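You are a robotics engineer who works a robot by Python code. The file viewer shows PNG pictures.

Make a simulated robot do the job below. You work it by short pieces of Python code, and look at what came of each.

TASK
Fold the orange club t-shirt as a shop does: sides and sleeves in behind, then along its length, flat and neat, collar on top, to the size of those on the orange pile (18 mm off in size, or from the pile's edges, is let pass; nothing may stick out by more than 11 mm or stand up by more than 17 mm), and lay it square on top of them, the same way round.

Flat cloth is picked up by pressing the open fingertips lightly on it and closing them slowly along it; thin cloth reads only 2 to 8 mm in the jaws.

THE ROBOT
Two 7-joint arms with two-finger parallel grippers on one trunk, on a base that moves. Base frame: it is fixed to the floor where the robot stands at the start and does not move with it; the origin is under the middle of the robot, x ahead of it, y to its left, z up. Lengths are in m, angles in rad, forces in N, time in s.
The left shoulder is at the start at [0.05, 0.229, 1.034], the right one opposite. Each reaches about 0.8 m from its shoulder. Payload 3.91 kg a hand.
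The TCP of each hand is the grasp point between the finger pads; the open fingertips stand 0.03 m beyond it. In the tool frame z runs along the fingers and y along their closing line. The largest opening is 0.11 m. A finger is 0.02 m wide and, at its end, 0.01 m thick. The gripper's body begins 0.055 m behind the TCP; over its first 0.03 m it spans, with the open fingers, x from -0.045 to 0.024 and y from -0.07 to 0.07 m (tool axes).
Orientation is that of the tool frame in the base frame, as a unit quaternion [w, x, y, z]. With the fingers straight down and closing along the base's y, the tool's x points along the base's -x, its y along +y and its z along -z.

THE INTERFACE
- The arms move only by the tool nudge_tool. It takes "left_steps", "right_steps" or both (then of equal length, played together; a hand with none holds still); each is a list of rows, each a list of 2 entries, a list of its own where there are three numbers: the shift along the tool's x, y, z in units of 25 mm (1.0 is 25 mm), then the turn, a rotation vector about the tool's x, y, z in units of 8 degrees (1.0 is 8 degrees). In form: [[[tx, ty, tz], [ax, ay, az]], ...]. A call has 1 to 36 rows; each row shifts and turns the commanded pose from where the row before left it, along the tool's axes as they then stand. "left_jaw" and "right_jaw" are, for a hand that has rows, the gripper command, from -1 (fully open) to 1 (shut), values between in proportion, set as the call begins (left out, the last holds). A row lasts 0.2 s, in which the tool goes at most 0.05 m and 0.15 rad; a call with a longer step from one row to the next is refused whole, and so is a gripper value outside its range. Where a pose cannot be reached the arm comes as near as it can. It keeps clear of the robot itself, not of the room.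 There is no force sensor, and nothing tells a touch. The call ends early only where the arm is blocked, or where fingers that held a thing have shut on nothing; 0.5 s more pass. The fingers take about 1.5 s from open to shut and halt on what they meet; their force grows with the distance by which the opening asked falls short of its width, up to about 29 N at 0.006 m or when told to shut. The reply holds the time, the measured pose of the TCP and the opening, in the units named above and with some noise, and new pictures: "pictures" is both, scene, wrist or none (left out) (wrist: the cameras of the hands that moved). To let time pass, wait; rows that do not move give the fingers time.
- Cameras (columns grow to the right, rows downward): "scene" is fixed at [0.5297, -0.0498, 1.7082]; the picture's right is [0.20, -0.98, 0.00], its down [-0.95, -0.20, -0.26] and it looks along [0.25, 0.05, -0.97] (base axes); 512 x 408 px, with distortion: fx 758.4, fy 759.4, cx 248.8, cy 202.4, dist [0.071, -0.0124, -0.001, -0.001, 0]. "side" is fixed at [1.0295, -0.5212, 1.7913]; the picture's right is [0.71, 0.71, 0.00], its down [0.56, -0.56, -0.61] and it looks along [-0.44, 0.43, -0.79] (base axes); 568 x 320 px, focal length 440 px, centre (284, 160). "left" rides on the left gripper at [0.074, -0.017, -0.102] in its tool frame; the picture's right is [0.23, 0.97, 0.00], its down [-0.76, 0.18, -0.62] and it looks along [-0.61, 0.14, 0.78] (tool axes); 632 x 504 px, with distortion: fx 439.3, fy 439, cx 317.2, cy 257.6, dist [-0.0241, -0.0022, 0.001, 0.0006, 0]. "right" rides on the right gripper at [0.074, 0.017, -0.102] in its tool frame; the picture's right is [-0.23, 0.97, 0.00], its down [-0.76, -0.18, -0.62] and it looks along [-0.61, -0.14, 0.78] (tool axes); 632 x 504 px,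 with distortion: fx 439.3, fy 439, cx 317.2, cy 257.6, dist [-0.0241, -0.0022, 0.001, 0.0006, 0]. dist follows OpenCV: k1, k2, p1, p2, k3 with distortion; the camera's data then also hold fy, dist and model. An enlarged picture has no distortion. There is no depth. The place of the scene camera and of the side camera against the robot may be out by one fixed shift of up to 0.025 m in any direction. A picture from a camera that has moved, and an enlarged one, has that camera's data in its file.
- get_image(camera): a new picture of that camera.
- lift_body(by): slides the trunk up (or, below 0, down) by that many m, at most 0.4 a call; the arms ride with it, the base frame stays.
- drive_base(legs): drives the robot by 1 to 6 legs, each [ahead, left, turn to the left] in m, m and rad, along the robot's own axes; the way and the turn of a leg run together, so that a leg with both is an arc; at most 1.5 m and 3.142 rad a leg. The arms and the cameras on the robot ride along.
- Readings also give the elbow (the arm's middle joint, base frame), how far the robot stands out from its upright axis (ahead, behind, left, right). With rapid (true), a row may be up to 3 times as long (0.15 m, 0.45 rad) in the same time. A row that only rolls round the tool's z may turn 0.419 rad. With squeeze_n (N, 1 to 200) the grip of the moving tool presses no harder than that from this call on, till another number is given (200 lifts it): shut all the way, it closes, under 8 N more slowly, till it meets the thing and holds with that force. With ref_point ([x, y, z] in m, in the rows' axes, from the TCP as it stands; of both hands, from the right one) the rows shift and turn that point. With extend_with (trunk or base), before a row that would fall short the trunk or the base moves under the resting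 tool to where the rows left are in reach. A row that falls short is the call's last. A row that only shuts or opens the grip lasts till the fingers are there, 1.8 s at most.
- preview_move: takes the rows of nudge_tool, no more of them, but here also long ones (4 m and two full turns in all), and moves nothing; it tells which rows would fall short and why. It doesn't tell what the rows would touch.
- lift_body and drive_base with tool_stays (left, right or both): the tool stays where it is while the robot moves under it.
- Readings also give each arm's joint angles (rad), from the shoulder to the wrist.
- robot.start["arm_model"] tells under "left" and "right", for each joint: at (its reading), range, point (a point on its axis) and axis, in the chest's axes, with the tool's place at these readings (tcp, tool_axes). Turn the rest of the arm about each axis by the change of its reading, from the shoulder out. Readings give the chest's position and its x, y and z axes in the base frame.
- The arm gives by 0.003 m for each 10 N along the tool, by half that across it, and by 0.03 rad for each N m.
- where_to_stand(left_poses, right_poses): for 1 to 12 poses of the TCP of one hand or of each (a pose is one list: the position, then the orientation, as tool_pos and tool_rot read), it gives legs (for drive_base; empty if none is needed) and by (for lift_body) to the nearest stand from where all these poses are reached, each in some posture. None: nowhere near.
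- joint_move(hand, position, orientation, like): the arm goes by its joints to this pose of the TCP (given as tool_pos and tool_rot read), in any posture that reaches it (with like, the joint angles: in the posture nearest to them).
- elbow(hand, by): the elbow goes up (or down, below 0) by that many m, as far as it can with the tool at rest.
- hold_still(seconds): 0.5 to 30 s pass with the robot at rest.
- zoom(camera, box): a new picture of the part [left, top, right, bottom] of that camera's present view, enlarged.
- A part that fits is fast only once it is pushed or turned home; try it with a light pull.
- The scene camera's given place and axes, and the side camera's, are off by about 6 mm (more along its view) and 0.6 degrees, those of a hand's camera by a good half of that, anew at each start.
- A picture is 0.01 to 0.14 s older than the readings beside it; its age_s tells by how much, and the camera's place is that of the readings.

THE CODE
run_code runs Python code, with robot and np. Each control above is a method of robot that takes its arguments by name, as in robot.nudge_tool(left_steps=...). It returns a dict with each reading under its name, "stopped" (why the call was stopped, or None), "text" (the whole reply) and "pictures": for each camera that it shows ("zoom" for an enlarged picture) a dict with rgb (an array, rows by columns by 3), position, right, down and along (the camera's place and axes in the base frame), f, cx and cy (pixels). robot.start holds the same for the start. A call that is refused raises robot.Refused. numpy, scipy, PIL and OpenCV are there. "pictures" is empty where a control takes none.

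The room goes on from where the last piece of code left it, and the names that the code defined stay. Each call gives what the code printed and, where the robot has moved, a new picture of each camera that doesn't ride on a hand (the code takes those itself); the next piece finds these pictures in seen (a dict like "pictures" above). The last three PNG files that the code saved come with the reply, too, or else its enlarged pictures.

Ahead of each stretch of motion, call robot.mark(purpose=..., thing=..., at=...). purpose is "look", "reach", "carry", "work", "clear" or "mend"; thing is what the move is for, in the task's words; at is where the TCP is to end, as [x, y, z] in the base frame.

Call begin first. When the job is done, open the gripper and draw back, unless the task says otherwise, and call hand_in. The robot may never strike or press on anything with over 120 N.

Request:
begin()

```text
The code runs in /workdir/runs/start0.
time: 0.0
left_tool_pos: [0.4953, 0.1463, 1.0351]
left_tool_rot: [-0.001, 0.001, 1.0, 0.002]
left_width: 0.11
left_joint angles: [2.14, 0.499, -1.826, 1.403, -1.091, 1.689, -2.276]
left_elbow: [0.2902, 0.3611, 1.1809]
right_tool_pos: [0.311, -0.1614, 1.0723]
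right_tool_rot: [-0.001, -0.003, 1.0, -0.002]
right_width: 0.11
right_joint angles: [2.442, 0.791, -1.749, 2.039, -0.829, 1.709, -1.904]
right_elbow: [0.2021, -0.4361, 1.2089]
trunk travel left (down, up): [-0.254, 0.249]
robot x, y, heading: [-0.0015, 0.0015, -0.004]
stands out: [0.54, 0.3, 0.43, 0.5]
chest position: [-0.0, -0.0001, 1.0341]
chest axes: [[1.0, 0.0, 0.0], [0.0, 1.0, 0.0], [0.0, 0.0, 1.0]]
at 0 s; pictures: scene, side
```

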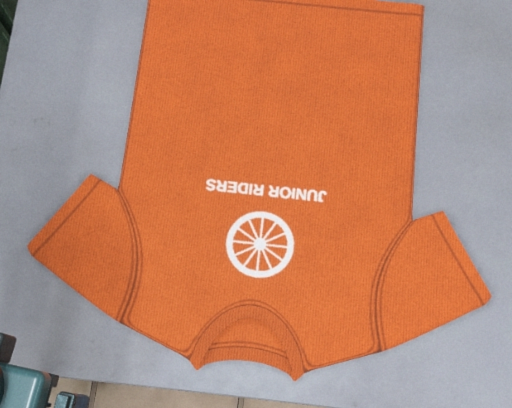

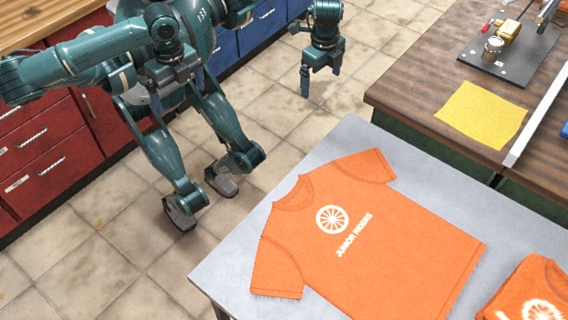

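```python
import json
print(robot.start.keys())
for k,v in robot.start.items():
    if k not in('pictures','text'): print(k, v)
from PIL import Image
for c in ['scene','side','left','right']:
    r=robot.get_image(camera=c)
    p=r['pictures'][c]
    print(c,{k:v for k,v in p.items() if k!='rgb'})
    im=Image.fromarray(p['rgb']); 
    if c in('left','right'): im.save(f'{c}.png')
    elif c=='side': im.resize((im.width*2,im.height*2),Image.LANCZOS).save(f'{c}.png')
```

```text
dict_keys(['stopped', 'text', 'time', 'left_tool_pos', 'left_tool_rot', 'left_width', 'left_joint angles', 'left_elbow', 'right_tool_pos', 'right_tool_rot', 'right_width', 'right_joint angles', 'right_elbow', 'trunk travel left (down, up)', 'robot x, y, heading', 'stands out', 'chest position', 'chest axes', 'pictures', 'arm_model'])
stopped None
time 0.0
left_tool_pos [0.4953, 0.1463, 1.0351]
left_tool_rot [-0.001, 0.001, 1.0, 0.002]
left_width 0.11
left_joint angles [2.14, 0.499, -1.826, 1.403, -1.091, 1.689, -2.276]
left_elbow [0.2902, 0.3611, 1.1809]
right_tool_pos [0.311, -0.1614, 1.0723]
right_tool_rot [-0.001, -0.003, 1.0, -0.002]
right_width 0.11
right_joint angles [2.442, 0.791, -1.749, 2.039, -0.829, 1.709, -1.904]
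right_elbow [0.2021, -0.4361, 1.2089]
trunk travel left (down, up) [-0.254, 0.249]
robot x, y, heading [-0.0015, 0.0015, -0.004]
stands out [0.54, 0.3, 0.43, 0.5]
chest position [-0.0, -0.0001, 1.0341]
chest axes [[1.0, 0.0, 0.0], [0.0, 1.0, 0.0], [0.0, 0.0, 1.0]]
arm_model {'left': {'at': [2.13925, 0.49986, -1.82579, 1.40324, -1.09083, 1.68913, -2.27661], 'range': [[-1.15192, 2.96706], [-0.40143, 2.56563], [-2.56563, 2.56563], [0.03491, 2.51327], [-2.86234, 2.86234], [-2.00713, 2.00713], [-3.00197, 3.00197]], 'point': [[0.05, 0.1646, 0.0], [0.05, 0.229, 0.0], [0.1188, 0.2736, 0.0439], [0.2898, 0.3606, 0.1472], [0.3643, 0.3002, 0.1675], [0.4954, 0.1457, 0.1911], [0.4954, 0.1458, 0.1361]], 'axis': [[0.0, -1.0, 0.0], [-0.5384, 0.0, 0.8427], [-0.7396, -0.4794, -0.4725], [0.4191, 0.2213, -0.8806], [-0.6427, 0.7574, -0.1155], [0.7624, 0.6471, 0.0011], [0.0009, -0.0027, 1.0]], 'slides': [False, False, False, False, False, False, False], 'tcp': [0.4953, 0.1462, 0.0011], 'tool_axes': [[-1.0, 0.0021, 0.0009], [0.0021, 1.0, 0.0027], [-0.0009, 0.0027, -1.0]]}, 'right': {'at': [2.44119, 0.79151, -1.74934, 2.03854, -0.82851, 1.70833, -1.9045], 'range': [[-1.15192, 2.96706], [-0.40143, 2.56563], [-2.56563, 2.56563], [0.03491, 2.51327], [-2.86234, 2.86234], [-2.00713, 2.00713], [-3.00197, 3.00197]], 'point': [[0.05, -0.1646, 0.0], [0.05, -0.229, 0.0], [0.0921, -0.2952, 0.05], [0.2022, -0.4357, 0.175], [0.2462, -0.3521, 0.2012], [0.3115, -0.1607, 0.2284], [0.3114, -0.1609, 0.1734]], 'axis': [[0.0, -1.0, 0.0], [0.7646, 0.0, -0.6445], [0.453, -0.7114, 0.5374], [-0.671, 0.1248, 0.7309], [0.3198, 0.9381, 0.1334], [-0.9466, 0.3225, 0.0009], [-0.002, -0.0033, -1.0]], 'slides': [False, False, False, False, False, False, False], 'tcp': [0.3111, -0.1614, 0.0384], 'tool_axes': [[-1.0, -0.0054, 0.002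], [-0.0054, 1.0, -0.0033], [-0.002, -0.0033, -1.0]]}}
scene {'position': array([ 0.5297, -0.0498,  1.7082]), 'right': array([ 0.2032, -0.9791,  0.    ]), 'down': array([-0.9468, -0.1965, -0.255 ]), 'along': array([ 0.2497,  0.0518, -0.9669]), 'f': 758.4, 'cx': 248.8, 'cy': 202.4, 'fy': 759.4, 'dist': array([ 0.071 , -0.0124, -0.001 , -0.001 ,  0.    ]), 'model': 'radial', 'age_s': 0.033}
side {'position': array([ 1.0295, -0.5212,  1.7913]), 'right': array([0.7053, 0.7089, 0.    ]), 'down': array([ 0.5594, -0.5566, -0.6142]), 'along': array([-0.4354,  0.4332, -0.7892]), 'f': 439.6, 'cx': 284.0, 'cy': 160.0, 'age_s': 0.04}
left {'position': array([0.422 , 0.1288, 1.1373]), 'right': array([-0.2271,  0.9739,  0.0021]), 'down': array([0.7617, 0.1763, 0.6234]), 'along': array([ 0.6068,  0.1431, -0.7819]), 'f': 439.3, 'cx': 317.2, 'cy': 257.6, 'fy': 439.0, 'dist': array([-0.0241, -0.0022,  0.001 ,  0.0006,  0.    ]), 'model': 'radial', 'age_s': 0.048}
right {'position': array([ 0.2372, -0.1435,  1.1743]), 'right': array([ 0.2201,  0.9754, -0.004 ]), 'down': array([ 0.7637, -0.1698,  0.6228]), 'along': array([ 0.6069, -0.1401, -0.7823]), 'f': 439.3, 'cx': 317.2, 'cy': 257.6, 'fy': 439.0, 'dist': array([-0.0241, -0.0022,  0.001 ,  0.0006,  0.    ]), 'model': 'radial', 'age_s': 0.04}
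at 0 s; pictures: side.png, left.png, right.png
```

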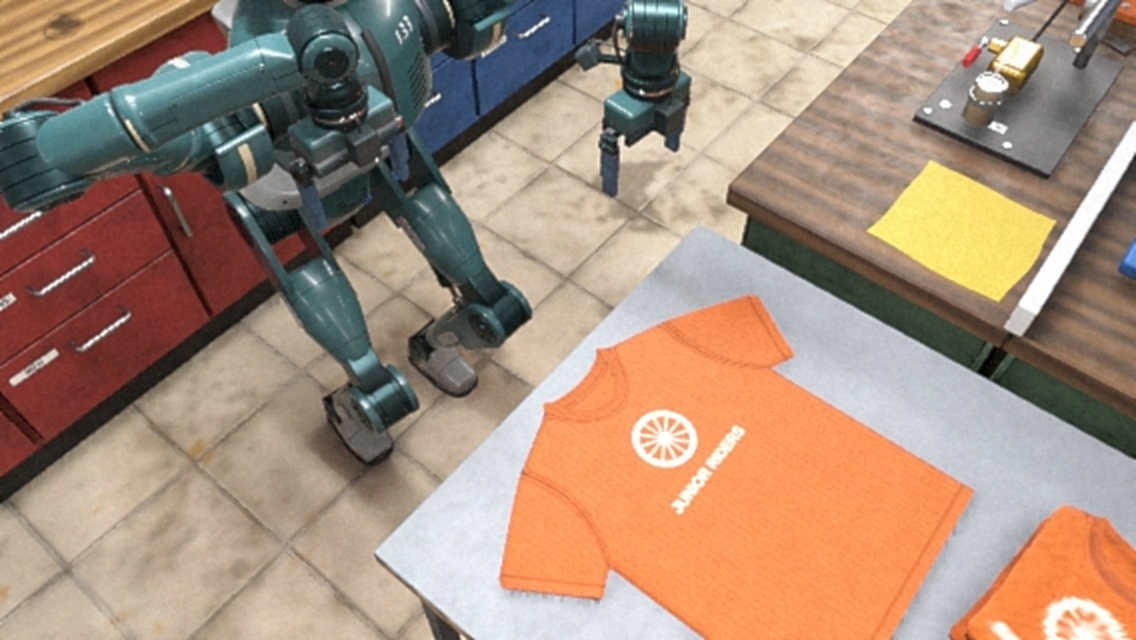

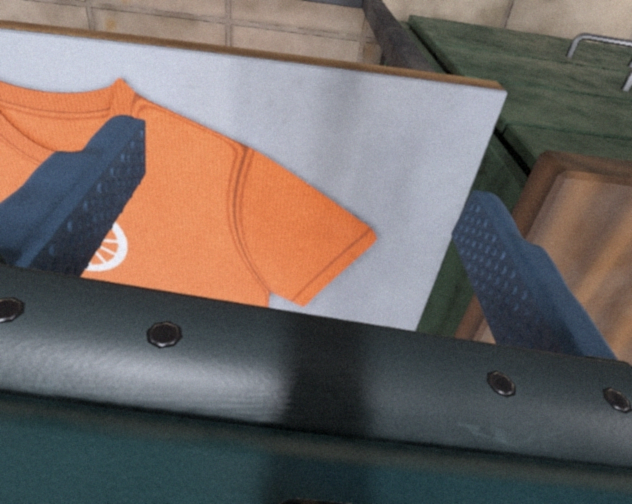

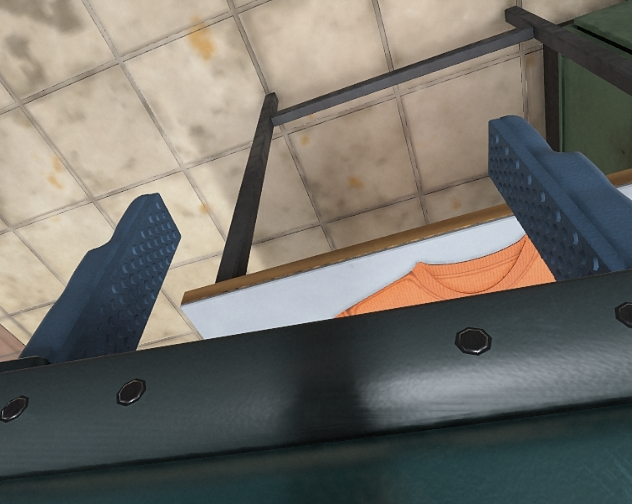

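```python
import cv2
from scipy.spatial.transform import Rotation as Rot
def KD(p):
    K=np.array([[p['f'],0,p['cx']],[0,p.get('fy',p['f']),p['cy']],[0,0,1.]])
    D=np.array(p.get('dist',np.zeros(5)),float)
    return K,D
def Rc(p): return np.array([p['right'],p['down'],p['along']],float)
def ray(p,uv):
    K,D=KD(p); n=cv2.undistortPoints(np.array(uv,float).reshape(-1,1,2),K,D).reshape(-1,2)
    d=np.c_[n,np.ones(len(n))]@Rc(p)
    return d/np.linalg.norm(d,axis=1)[:,None]
def onz(p,uv,z):
    d=ray(p,uv); o=np.array(p['position']); t=(z-o[2])/d[:,2]
    return o+d*t[:,None]
def proj(p,P):
    K,D=KD(p); P=np.array(P,float).reshape(-1,3); c=(P-np.array(p['position']))@Rc(p).T
    return cv2.projectPoints(c,np.zeros(3),np.zeros(3),K,D)[0].reshape(-1,2)
def tri(obs):
    A=np.zeros((3,3));b=np.zeros(3);L=[]
    for p,uv in obs:
        d=ray(p,[uv])[0];o=np.array(p['position']);M=np.eye(3)-np.outer(d,d);A+=M;b+=M@o;L.append((M,o))
    X=np.linalg.solve(A,b)
    return X,[round(float(np.linalg.norm(M@(X-o))),4) for M,o in L]
P0={c:robot.get_image(camera=c)['pictures'][c] for c in ['scene','side','left','right']}
def zoom(c,box,name):
    r=robot.zoom(camera=c,box=box); p=r['pictures']['zoom']; Image.fromarray(p['rgb']).save(name); print(name,p['rgb'].shape,{k:v for k,v in p.items() if k!='rgb'}); return p
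z1=zoom('side',[440,220,568,320],'z1.png')
z2=zoom('side',[230,120,510,320],'z2.png')
z3=zoom('scene',[0,0,512,408],'z3.png')
```

```text
z1.png (320, 568, 3) {'position': array([ 1.0295, -0.5212,  1.7913]), 'right': array([0.7053, 0.7089, 0.    ]), 'down': array([ 0.5594, -0.5566, -0.6142]), 'along': array([-0.4354,  0.4332, -0.7892]), 'f': 1406.7, 'cx': -340.8, 'cy': -192.0, 'age_s': 0.04}
z2.png (320, 568, 3) {'position': array([ 1.0295, -0.5212,  1.7913]), 'right': array([0.7053, 0.7089, 0.    ]), 'down': array([ 0.5594, -0.5566, -0.6142]), 'along': array([-0.4354,  0.4332, -0.7892]), 'f': 703.4, 'cx': 146.4, 'cy': 64.0, 'age_s': 0.04}
z3.png (410, 512, 3) {'position': array([ 0.5297, -0.0498,  1.7082]), 'right': array([ 0.2032, -0.9791,  0.    ]), 'down': array([-0.9468, -0.1965, -0.255 ]), 'along': array([ 0.2497,  0.0518, -0.9669]), 'f': 764.3, 'cx': 248.5, 'cy': 202.9, 'age_s': 0.033}
at 0 s; pictures: z1.png, z2.png, z3.png
```

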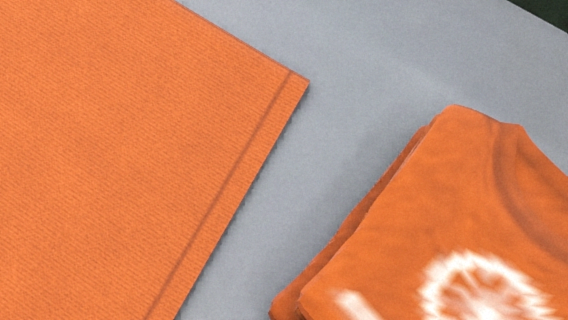

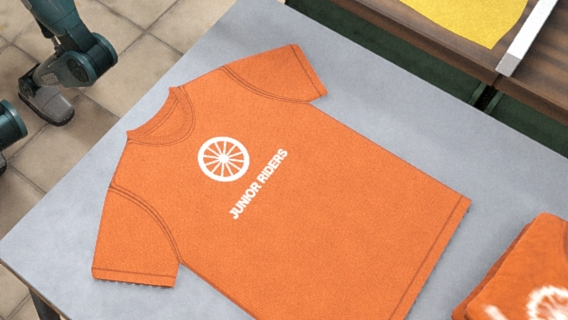

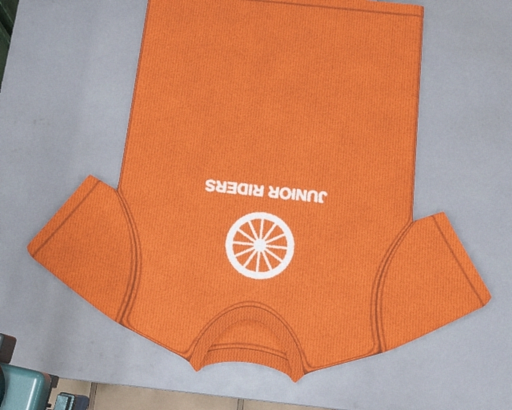

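```python
S,Sd,L,R=[P0[c] for c in ['scene','side','left','right']]
h=lambda u,v:((u-.5)/2,(v-.5)/2)
pts={'logo':[(S,(260,244)),(Sd,h(664,438))],
'Lsl_out':[(S,(28,248)),(Sd,h(757,296)),(L,(376,237))],
'Lsl_in':[(S,(91,175)),(Sd,h(793,355)),(L,(303,305))],
'Rsl_out':[(S,(491,298)),(Sd,h(500,586))],
'Rsl_in':[(S,(442,211)),(Sd,h(604,597))],
'Lcol':[(S,(196,369)),(Sd,h(599,350)),(L,(121,79)),(R,(527,235))],
'Rcol':[(S,(297,381)),(Sd,h(545,403)),(R,(417,262))],
'tabL':[(Sd,h(700,226)),(L,(506,92))],
'tabR':[(Sd,h(375,555)),(R,(182,305))]}
for k,o in pts.items():
    X,e=tri(o); print(k,X.round(4),e)
```

```text
logo [ 0.7115 -0.0278  0.8099] [0.0031, 0.0031]
Lsl_out [0.6487 0.2435 0.8048] [0.0058, 0.0027, 0.0066]
Lsl_in [0.7504 0.1934 0.8073] [0.0068, 0.0034, 0.0061]
Rsl_out [ 0.7055 -0.3075  0.8048] [0.0018, 0.0018]
Rsl_in [ 0.7988 -0.2344  0.8094] [0.0003, 0.0003]
Lcol [0.5508 0.0139 0.8001] [0.0062, 0.0023, 0.0047, 0.0044]
Rcol [ 0.5618 -0.1008  0.7994] [0.0041, 0.0039, 0.0049]
tabL [0.4953 0.2958 0.8013] [0.0026, 0.0026]
tabR [ 0.5677 -0.3871  0.7951] [0.0006, 0.0006]
at 0 s; pictures: none, as the robot has not moved
```

```python
from PIL import ImageDraw
def ortho(p,z,xr,yr,res=0.001,name=None,grid=0.05):
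    # image: up=+x, left=+y
    xs=np.arange(xr[1],xr[0],-res); ys=np.arange(yr[1],yr[0],-res)
    X,Y=np.meshgrid(xs,ys,indexing='ij')
    Pw=np.c_[X.ravel(),Y.ravel(),np.full(X.size,z)]
    c=(Pw-np.array(p['position']))@Rc(p).T
    K,D=KD(p); x=c[:,0]/c[:,2]; y=c[:,1]/c[:,2]; r2=x*x+y*y
    k1,k2,p1,p2,k3=D
    f=1+k1*r2+k2*r2**2
    xd=x*f+2*p1*x*y+p2*(r2+2*x*x); yd=y*f+p1*(r2+2*y*y)+2*p2*x*y
    u=K[0,0]*xd+K[0,2]; v=K[1,1]*yd+K[1,2]
    bad=(c[:,2]<=0.01)|(r2>2); u[bad]=-10
    im=cv2.remap(p['rgb'],u.reshape(X.shape).astype('f4'),v.reshape(X.shape).astype('f4'),cv2.INTER_CUBIC)
    if name:
        I=Image.fromarray(im); d=ImageDraw.Draw(I,'RGBA')
        if grid:
            for gx in np.arange(np.ceil(xr[0]/grid)*grid,xr[1],grid):
                r=(xr[1]-gx)/res; d.line([(0,r),(I.width,r)],fill=(0,255,255,70)); d.text((2,r-10),f'{gx:.2f}',fill=(255,255,0,255))
            for gy in np.arange(np.ceil(yr[0]/grid)*grid,yr[1],grid):
                r=(yr[1]-gy)/res; d.line([(r,0),(r,I.height)],fill=(0,255,255,70)); d.text((r+2,2),f'{gy:.2f}',fill=(255,255,0,255))
        I.save(name)
    return im
ortho(S,0.805,(0.45,1.4),(-0.45,0.5),name='o1.png')
ortho(Sd,0.805,(0.45,1.4),(-0.45,0.5),name='o2.png')
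ortho(L,0.805,(0.45,1.4),(-0.45,0.5),name='o3.png');
```

```text
at 0 s; pictures: o1.png, o2.png, o3.png
```

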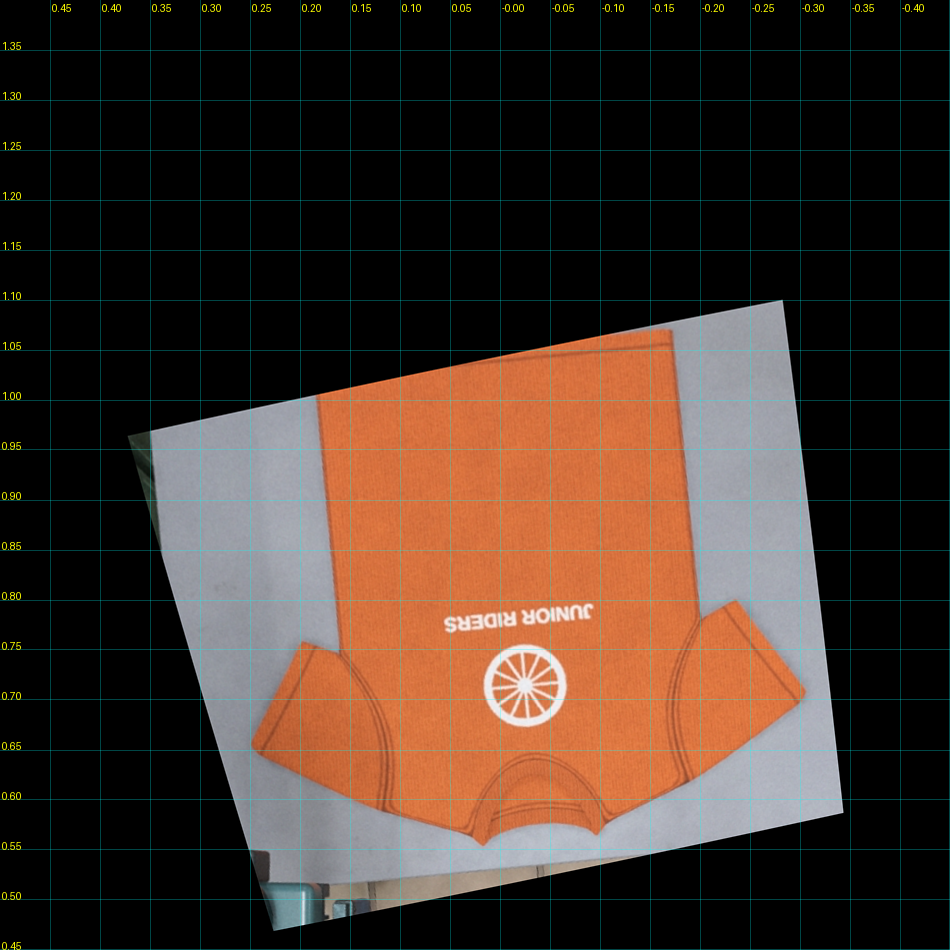

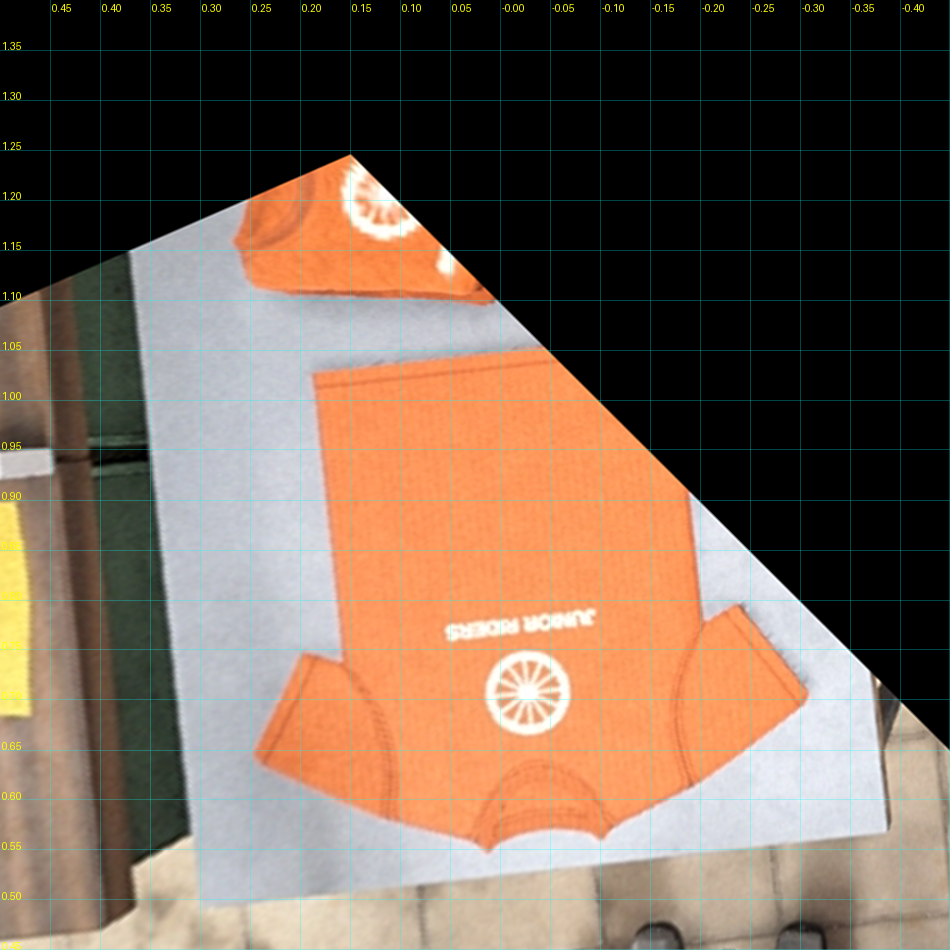

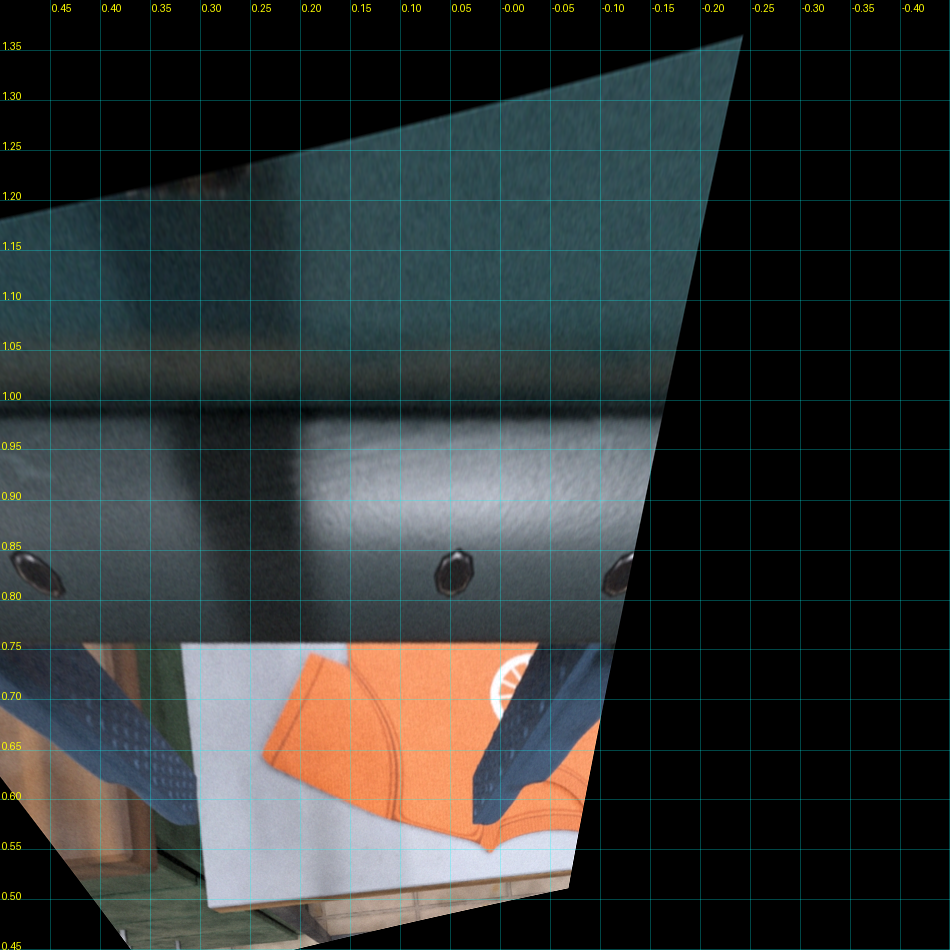

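```python
import os
print(os.cpu_count())
zoom('side',[80,0,320,240],'z1.png')
down=[0,0,1,0]
for x in [0.9,1.0,1.05,1.1,1.2]:
    r=robot.where_to_stand(left_poses=[[x,0.13,0.83]+down],right_poses=[[x+0.03,-0.15,0.83]+down])
    print(x,r['text'])
r=robot.where_to_stand(left_poses=[[1.12,0.24,0.87]+down],right_poses=[[1.3,0.22,0.87]+down]);print(r['text'])
```

```text
2
z1.png (320, 568, 3) {'position': array([ 1.0295, -0.5212,  1.7913]), 'right': array([0.7053, 0.7089, 0.    ]), 'down': array([ 0.5594, -0.5566, -0.6142]), 'along': array([-0.4354,  0.4332, -0.7892]), 'f': 586.1, 'cx': 378.7, 'cy': 213.3, 'age_s': 0.04}
0.9 legs: None
by: None
1.0 legs: None
by: None
1.05 legs: None
by: None
1.1 legs: None
by: None
1.2 legs: None
by: None
legs: None
by: None
at 0 s; pictures: scene, side, z1.png
```

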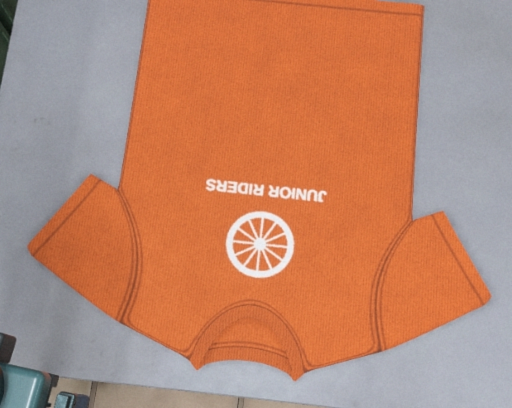

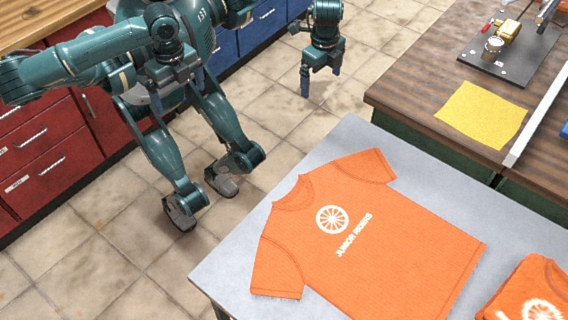

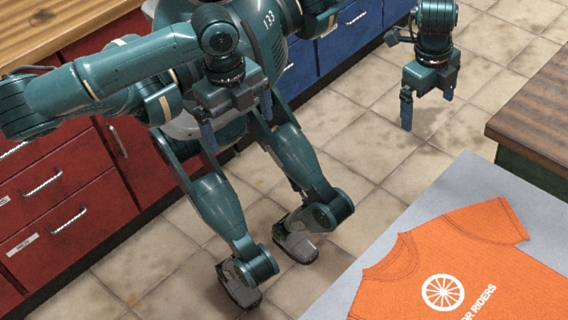

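```python
def q2R(q): return Rot.from_quat([q[1],q[2],q[3],q[0]]).as_matrix()
def R2q(M):
    q=Rot.from_matrix(M).as_quat(); return [float(q[3]),float(q[0]),float(q[1]),float(q[2])]
RD=np.diag([-1.,1,-1])
def Rz(a): return Rot.from_euler('z',a,degrees=True).as_matrix()
def Ry(a): return Rot.from_euler('y',a,degrees=True).as_matrix()
def Rx(a): return Rot.from_euler('x',a,degrees=True).as_matrix()
for x in [0.6,0.7,0.75,0.8,0.85]:
    r=robot.where_to_stand(left_poses=[[x,0.13,0.83]+down],right_poses=[[x+0.03,-0.15,0.83]+down])
    print(x,r['text'].replace('\n',' '))
for x in [0.8,0.9,0.95,1.0,1.05]:
    q=R2q(Ry(-45)@RD)
    r=robot.where_to_stand(left_poses=[[x,0.13,0.83]+q],right_poses=[[x+0.03,-0.15,0.83]+q])
    print('45',x,r['text'].replace('\n',' '))
for y in [-0.2,-0.1,0,0.1,0.2]:
    q=R2q(Rz(96)@RD)
    r=robot.where_to_stand(left_poses=[[1.1,y,0.87]+q],right_poses=[[1.3,y,0.87]+q]);print('side',y,r['text'].replace('\n',' '))
```

```text
0.6 legs: [[0.15, 0.0, 0.0]] by: 0.0
0.7 legs: [[0.225, 0.0, 0.0]] by: 0.0
0.75 legs: [[0.225, 0.0, 0.0]] by: 0.0
0.8 legs: [[0.225, 0.0, 0.0]] by: 0.0
0.85 legs: None by: None
45 0.8 legs: [[0.225, 0.0, 0.0]] by: 0.0
45 0.9 legs: [[0.225, 0.0, 0.0]] by: -0.1
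45 0.95 legs: [[0.225, 0.0, 0.0]] by: -0.1
45 1.0 legs: None by: None
45 1.05 legs: None by: None
side -0.2 legs: [[0.975, -0.6, 0.0], [0.0, 0.0, 1.047]] by: 0.0
side -0.1 legs: [[1.05, -0.525, 0.0], [0.0, 0.0, 1.571]] by: 0.0
side 0 legs: [[1.125, -0.525, 0.0], [0.0, 0.0, 1.571]] by: 0.0
side 0.1 legs: None by: None
side 0.2 legs: None by: None
at 0 s; pictures: scene, side
```

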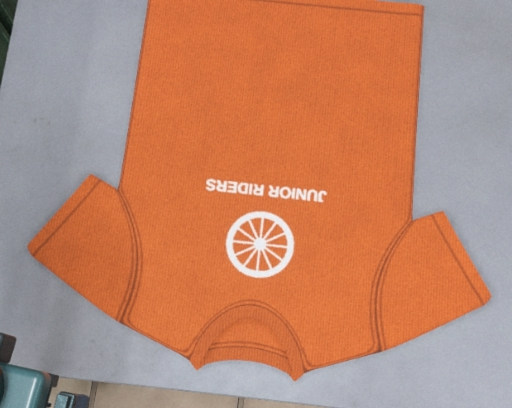

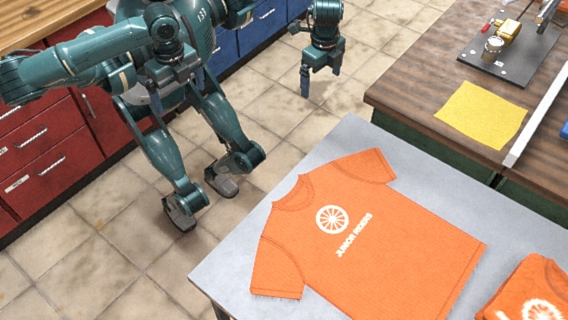

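```python
ortho(R,0.0,(-0.5,2.0),(-1.8,0.8),res=0.003,name='o1.png',grid=0.25)
ortho(Sd,0.0,(-1.0,1.5),(-1.6,1.0),res=0.003,name='o2.png',grid=0.25)
zoom('right',[0,160,240,400],'z1.png');
```

```text
z1.png (504, 632, 3) {'position': array([ 0.2372, -0.1435,  1.1743]), 'right': array([ 0.2201,  0.9754, -0.004 ]), 'down': array([ 0.7637, -0.1698,  0.6228]), 'along': array([ 0.6069, -0.1401, -0.7823]), 'f': 907.4, 'cx': 686.9, 'cy': 205.5, 'age_s': 0.04}
at 0 s; pictures: o1.png, o2.png, z1.png
```

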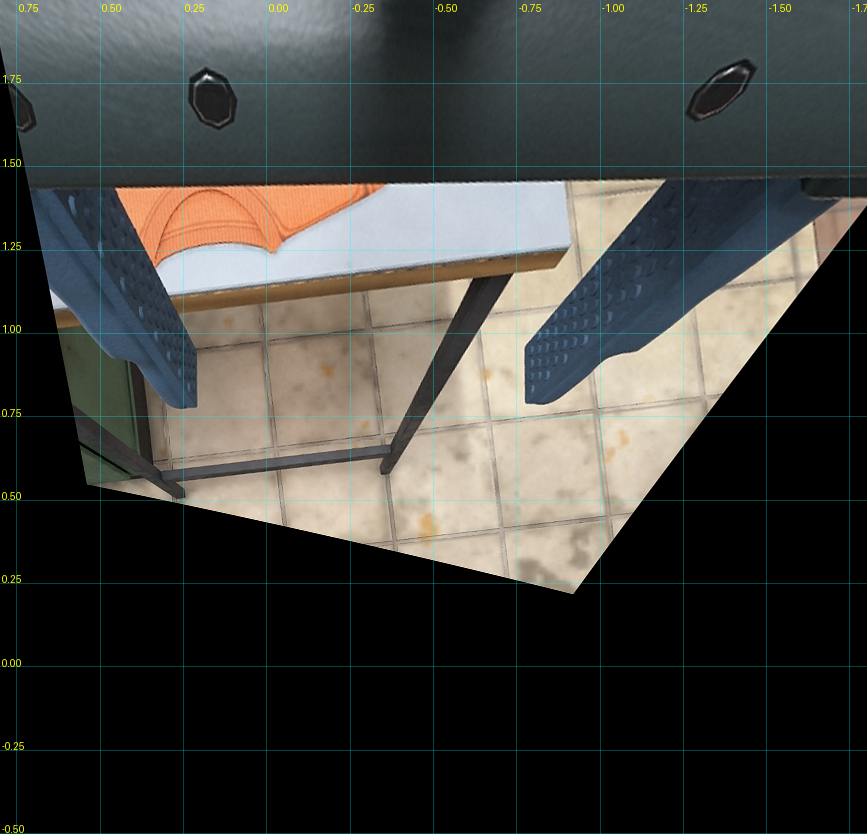

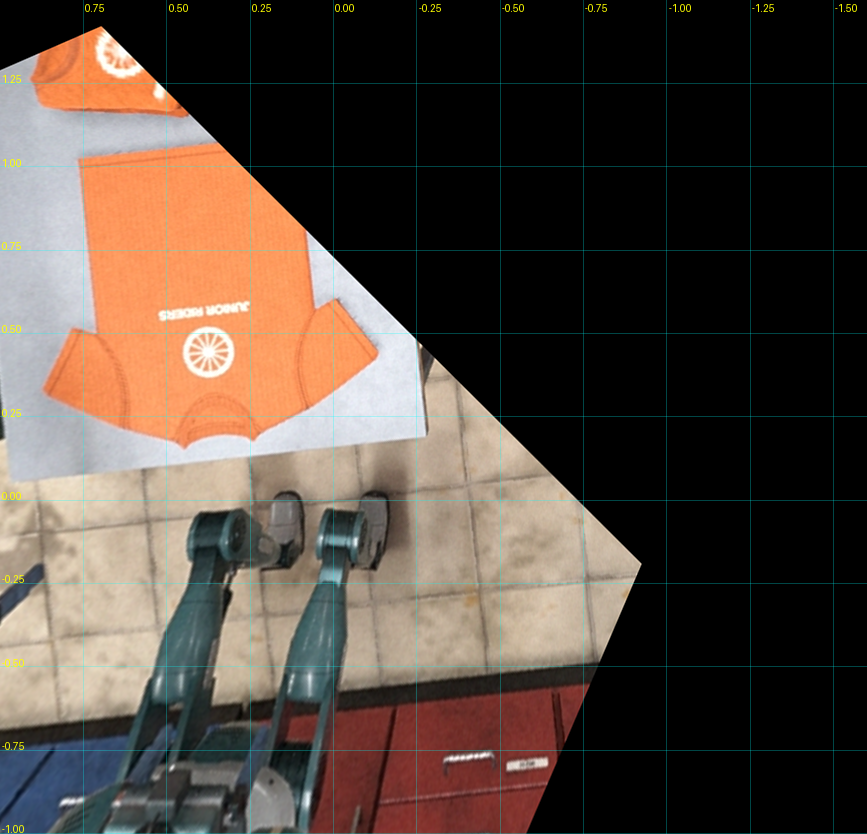

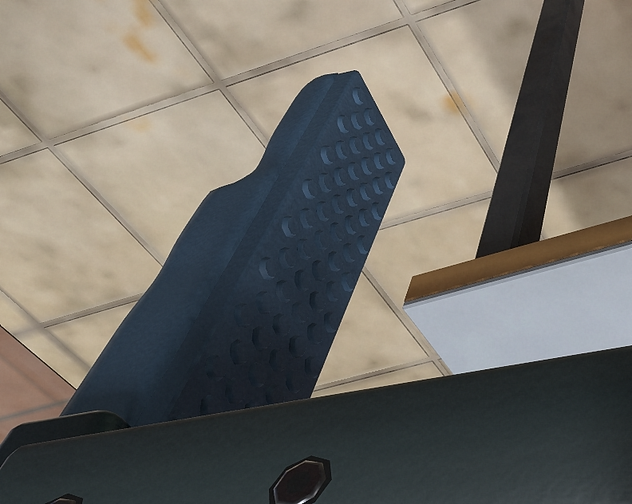

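```python
from scipy.optimize import least_squares
AM=robot.start['arm_model']
def fk(hand,q,full=False):
    m=AM[hand]; Rm=np.eye(3); t=np.zeros(3); pts=[]
    for i in range(7):
        a=np.array(m['axis'][i]); a=a/np.linalg.norm(a); p=np.array(m['point'][i])
        pts.append(Rm@p+t)
        Ri=Rot.from_rotvec(a*(q[i]-m['at'][i])).as_matrix()
        t=Rm@(p-Ri@p)+t; Rm=Rm@Ri
    P=Rm@np.array(m['tcp'])+t; O=Rm@np.array(m['tool_axes']).T
    return (P,O,pts) if full else (P,O)
def ik(hand,P,O,q0=None):
    m=AM[hand]; rg=np.array(m['range']); q0=np.array(m['at'] if q0 is None else q0)
    def f(q):
        p,o=fk(hand,q); return np.r_[(p-P),0.3*Rot.from_matrix(o@O.T).as_rotvec(),0.003*(q-q0)]
    s=least_squares(f,np.clip(q0,rg[:,0]+.06,rg[:,1]-.06),bounds=(rg[:,0]+.05,rg[:,1]-.05))
    return s.x,float(np.linalg.norm(s.fun[:6]))
# table frame
TH=6.05; T0=np.array([0.5677,-0.3871,0]); RT=Rz(TH)
def W(u,v,z): return T0+RT@np.array([u,v,0])+np.array([0,0,z])
def UV(P): 
    P=np.array(P,float); return (P-T0)@RT
def HR(yaw=0,tilt=0,roll=0):
    # robot facing +v; yaw about vertical, tilt: fingers point forward; roll: fingers point to the tool-left
    return Rz(TH+90+yaw)@Ry(-tilt)@Rx(roll)@RD
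def chk(hand,stand,P,O,q0=None):
    u,v,hd,zc=stand; C=W(u,v,zc); Rb=Rz(TH+90+hd)
    return ik(hand,Rb.T@(P-C),Rb.T@O,q0)
for k,uv in dict(logo=(260,244),Lout=(28,248),Lin=(91,175),Rout=(491,298),Rin=(442,211),hemR=(424,5),Lcol=(196,369),Rcol=(297,381),Lsh=(122,323),Rsh=(382,351),Lpit=(118,190),Rpit=(412,219)).items():
    print(k,UV(onz(S,[uv],0.805)[0]).round(3))
for zc in [1.034,1.13,1.2]:
    st=(0.335,-0.23,0,zc); print('zc',zc)
    for hand,poses in dict(left=[(0.145,0.08,0.83,20),(0.145,0.1,1.38,20),(0.145,0.3,1.2,20),(0.145,0.42,1.0,20),(0.145,0.24,0.83,20)],right=[(0.5,0.17,0.83,20),(0.5,0.1,1.28,20),(0.5,0.3,1.1,20),(0.5,0.42,0.9,20),(0.5,0.33,0.83,20)]).items():
        q=None
        for u,v,z,t in poses:
            q,e=chk(hand,st,W(u,v,z),HR(0,t),q); print(hand,(u,v,z,t),round(e,4),q.round(2))
```

```text
logo [0.184 0.344 0.805]
Lout [0.152 0.622 0.805]
Lin [0.25  0.561 0.805]
Rout [0.147 0.066 0.805]
Rin [0.247 0.127 0.805]
hemR [0.523 0.161 0.805]
Lcol [0.03  0.404 0.805]
Rcol [0.028 0.286 0.805]
Lsh [0.074 0.497 0.805]
Rsh [0.072 0.191 0.805]
Lpit [0.235 0.525 0.805]
Rpit [0.234 0.163 0.805]
zc 1.034
left (0.145, 0.08, 0.83, 20) 0.035 [ 1.79  0.96 -1.92  2.46 -1.92  1.37 -1.6 ]
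left (0.145, 0.1, 1.38, 20) 0.0419 [ 2.92  0.43 -1.96  1.09 -0.8   1.96 -2.48]
left (0.145, 0.3, 1.2, 20) 0.0 [ 2.53  0.4  -2.1   1.1  -0.97  1.61 -2.58]
left (0.145, 0.42, 1.0, 20) 0.0 [ 2.11  0.33 -2.19  0.99 -1.09  1.23 -2.63]
left (0.145, 0.24, 0.83, 20) 0.0001 [ 2.1   0.71 -2.31  2.02 -1.73  0.96 -1.83]
right (0.5, 0.17, 0.83, 20) 0.0001 [ 1.92  0.81 -2.05  2.27 -1.9   1.21 -1.62]
right (0.5, 0.1, 1.28, 20) 0.0001 [ 2.77  0.58 -1.71  1.47 -0.88  1.96 -2.17]
right (0.5, 0.3, 1.1, 20) 0.0 [ 2.33  0.54 -1.92  1.44 -1.21  1.5  -2.32]
right (0.5, 0.42, 0.9, 20) 0.0 [ 1.89  0.37 -2.03  1.1  -1.37  1.14 -2.45]
right (0.5, 0.33, 0.83, 20) 0.0001 [ 1.91  0.56 -2.13  1.62 -1.61  1.   -2.06]
zc 1.13
left (0.145, 0.08, 0.83, 20) 0.0073 [ 1.48  0.96 -2.07  2.46 -2.41  1.3  -1.45]
left (0.145, 0.1, 1.38, 20) 0.0002 [ 2.82  0.62 -1.79  1.46 -0.87  1.96 -2.24]
left (0.145, 0.3, 1.2, 20) 0.0 [ 2.37  0.58 -1.98  1.44 -1.18  1.48 -2.38]
left (0.145, 0.42, 1.0, 20) 0.0 [ 1.92  0.41 -2.09  1.12 -1.33  1.11 -2.5 ]
left (0.145, 0.24, 0.83, 20) 0.0001 [ 1.71  0.74 -2.16  1.94 -2.05  0.98 -1.75]
right (0.5, 0.17, 0.83, 20) 0.0001 [ 1.64  0.77 -2.11  2.19 -2.21  1.13 -1.52]
right (0.5, 0.1, 1.28, 20) 0.0001 [ 2.43  0.74 -1.4   1.86 -1.04  1.93 -1.89]
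right (0.5, 0.3, 1.1, 20) 0.0 [ 2.    0.66 -1.69  1.64 -1.51  1.49 -2.16]
right (0.5, 0.42, 0.9, 20) 0.0001 [ 1.6   0.41 -1.82  1.1  -1.68  1.11 -2.39]
right (0.5, 0.33, 0.83, 20) 0.0001 [ 1.53  0.59 -1.9   1.54 -1.93  1.04 -2.03]
zc 1.2
left (0.145, 0.08, 0.83, 20) 0.0002 [ 1.29  0.91 -2.11  2.34 -2.64  1.23 -1.39]
left (0.145, 0.1, 1.38, 20) 0.0001 [ 2.55  0.77 -1.5   1.76 -1.    1.96 -2.02]
left (0.145, 0.3, 1.2, 20) 0.0 [ 2.11  0.69 -1.76  1.6  -1.43  1.5  -2.25]
left (0.145, 0.42, 1.0, 20) 0.0 [ 1.69  0.46 -1.87  1.13 -1.59  1.12 -2.44]
left (0.145, 0.24, 0.83, 20) 0.0001 [ 1.38  0.75 -1.96  1.82 -2.25  1.   -1.78]
right (0.5, 0.17, 0.83, 20) 0.0001 [ 1.45  0.72 -2.13  2.06 -2.39  1.07 -1.48]
right (0.5, 0.1, 1.28, 20) 0.0001 [ 2.29  0.82 -1.39  2.08 -1.12  1.83 -1.79]
right (0.5, 0.3, 1.1, 20) 0.0 [ 1.86  0.69 -1.71  1.73 -1.64  1.4  -2.1 ]
right (0.5, 0.42, 0.9, 20) 0.0001 [ 1.46  0.37 -1.81  1.02 -1.76  1.01 -2.39]
right (0.5, 0.33, 0.83, 20) 0.0001 [ 1.37  0.54 -1.88  1.42 -2.04  0.95 -2.03]
at 0 s; pictures: none, as the robot has not moved
```

```python
def leg(p0,p1):
    th=(p1[2]-p0[2]+np.pi)%(2*np.pi)-np.pi; d=np.array(p1[:2])-np.array(p0[:2])
    a=-(p0[2]+th/2); d=np.array([[np.cos(a),-np.sin(a)],[np.sin(a),np.cos(a)]])@d
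    k=1 if abs(th)<1e-6 else (th/2)/np.sin(th/2)
    return [float(d[0]*k),float(d[1]*k),float(th)]
tg=W(0.335,-0.25,0); goal=[tg[0],tg[1],np.radians(TH+90)]
mid=[0.17,-0.55,0]
legs=[leg([0,0,0],mid),leg(mid,goal)]; print(goal,legs)
robot.mark(purpose='reach',thing='orange club t-shirt',at=[float(x) for x in W(0.19,0.245,1.195)])
r=robot.lift_body(by=0.16)
r=robot.drive_base(legs=legs); print(r['text']); last=r
for c in ['left','right']:
    p=robot.get_image(camera=c)['pictures'][c]; Image.fromarray(p['rgb']).save(c+'.png'); P0[c+'1']=p
```

```text
[np.float64(0.927183226823041), np.float64(-0.6003998116100764), np.float64(1.6763887465405536)] [[0.17, -0.55, 0.0], [0.5287104033088117, -0.6726707800490995, 1.6763887465405531]]
time: 14.1
left_tool_pos: [0.7231, -0.1295, 1.1953]
left_tool_rot: [0.002, 0.739, -0.674, 0.0]
left_width: 0.11
left_joint angles: [2.14, 0.501, -1.827, 1.405, -1.091, 1.688, -2.276]
left_elbow: [0.5289, -0.354, 1.342]
right_tool_pos: [1.047, -0.2831, 1.2322]
right_tool_rot: [-0.001, 0.742, -0.67, 0.002]
right_width: 0.11
right_joint angles: [2.438, 0.792, -1.749, 2.039, -0.829, 1.709, -1.904]
right_elbow: [1.33, -0.365, 1.3689]
trunk travel left (down, up): [-0.414, 0.089]
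robot x, y, heading: [0.9134, -0.6105, 1.668]
stands out: [0.54, 0.3, 0.43, 0.5]
chest position: [0.9158, -0.6082, 1.1945]
chest axes: [[-0.0953, 0.9954, -0.0001], [-0.9954, -0.0953, 0.0002], [0.0002, 0.0001, 1.0]]
cut short: leg 2
at 14 s; pictures: scene, side, left.png, right.png
```

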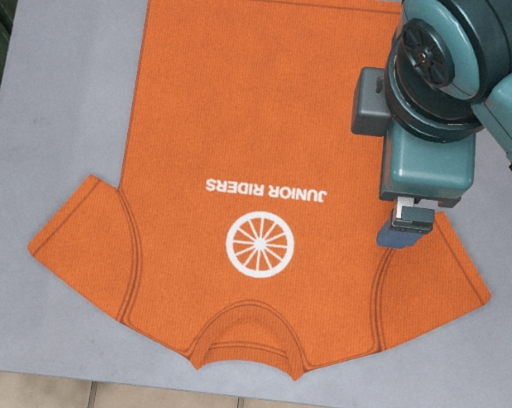

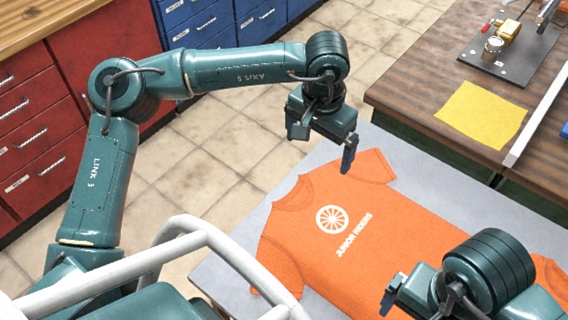

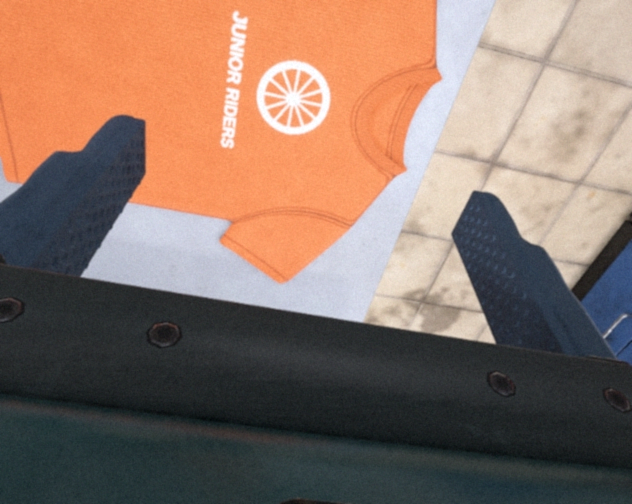

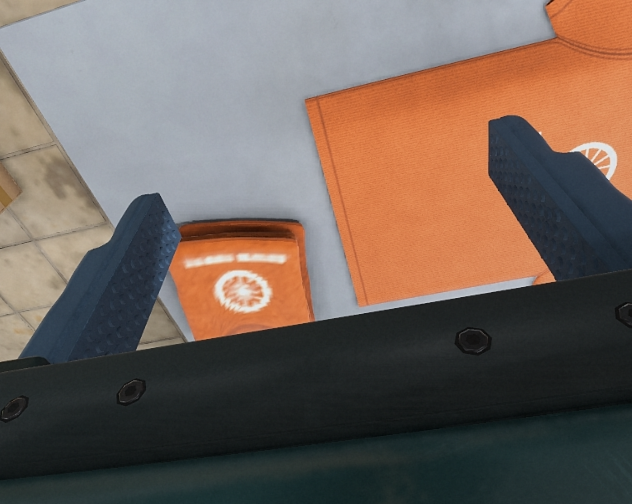

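```python
print(last['stopped'], UV(np.r_[last['chest position']]))
def orthoT(p,z,ur,vr,res=0.001,name=None,grid=0.05,marks=None):
    us=np.arange(ur[0],ur[1],res); vs=np.arange(vr[1],vr[0],-res)
    V,U=np.meshgrid(vs,us,indexing='ij')
    Pw=np.c_[U.ravel(),V.ravel(),np.full(U.size,z)]@RT.T+T0
    c=(Pw-np.array(p['position']))@Rc(p).T
    K,D=KD(p); x=c[:,0]/c[:,2]; y=c[:,1]/c[:,2]; r2=x*x+y*y
    k1,k2,p1,p2,k3=D; f=1+k1*r2+k2*r2**2
    xd=x*f+2*p1*x*y+p2*(r2+2*x*x); yd=y*f+p1*(r2+2*y*y)+2*p2*x*y
    u=K[0,0]*xd+K[0,2]; v=K[1,1]*yd+K[1,2]
    u[(c[:,2]<=0.01)|(r2>2)]=-10
    im=cv2.remap(p['rgb'],u.reshape(U.shape).astype('f4'),v.reshape(U.shape).astype('f4'),cv2.INTER_CUBIC)
    if name:
        I=Image.fromarray(im); d=ImageDraw.Draw(I,'RGBA')
        if grid:
            for g in np.arange(np.ceil(vr[0]/grid)*grid,vr[1],grid):
                r=(vr[1]-g)/res; d.line([(0,r),(I.width,r)],fill=(0,255,255,60)); d.text((2,r-10),f'{g:.2f}',fill=(255,255,0,255))
            for g in np.arange(np.ceil(ur[0]/grid)*grid,ur[1],grid):
                r=(g-ur[0])/res; d.line([(r,0),(r,I.height)],fill=(0,255,255,60)); d.text((r+2,2),f'{g:.2f}',fill=(255,255,0,255))
        for m in (marks or []):
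            a,b=(m[0]-ur[0])/res,(vr[1]-m[1])/res; d.ellipse([a-3,b-3,a+3,b+3],outline=(0,0,255,255))
        I.save(name)
    return im
orthoT(P0['right1'],0.803,(-0.05,0.95),(-0.05,0.75),name='o1.png')
orthoT(P0['left1'],0.803,(-0.05,0.95),(-0.05,0.75),name='o2.png')
orthoT(S,0.803,(-0.05,0.95),(-0.05,0.75),name='o3.png');
```

```text
None [ 0.32285806 -0.25655699  1.1945    ]
at 14 s; pictures: o1.png, o2.png, o3.png
```

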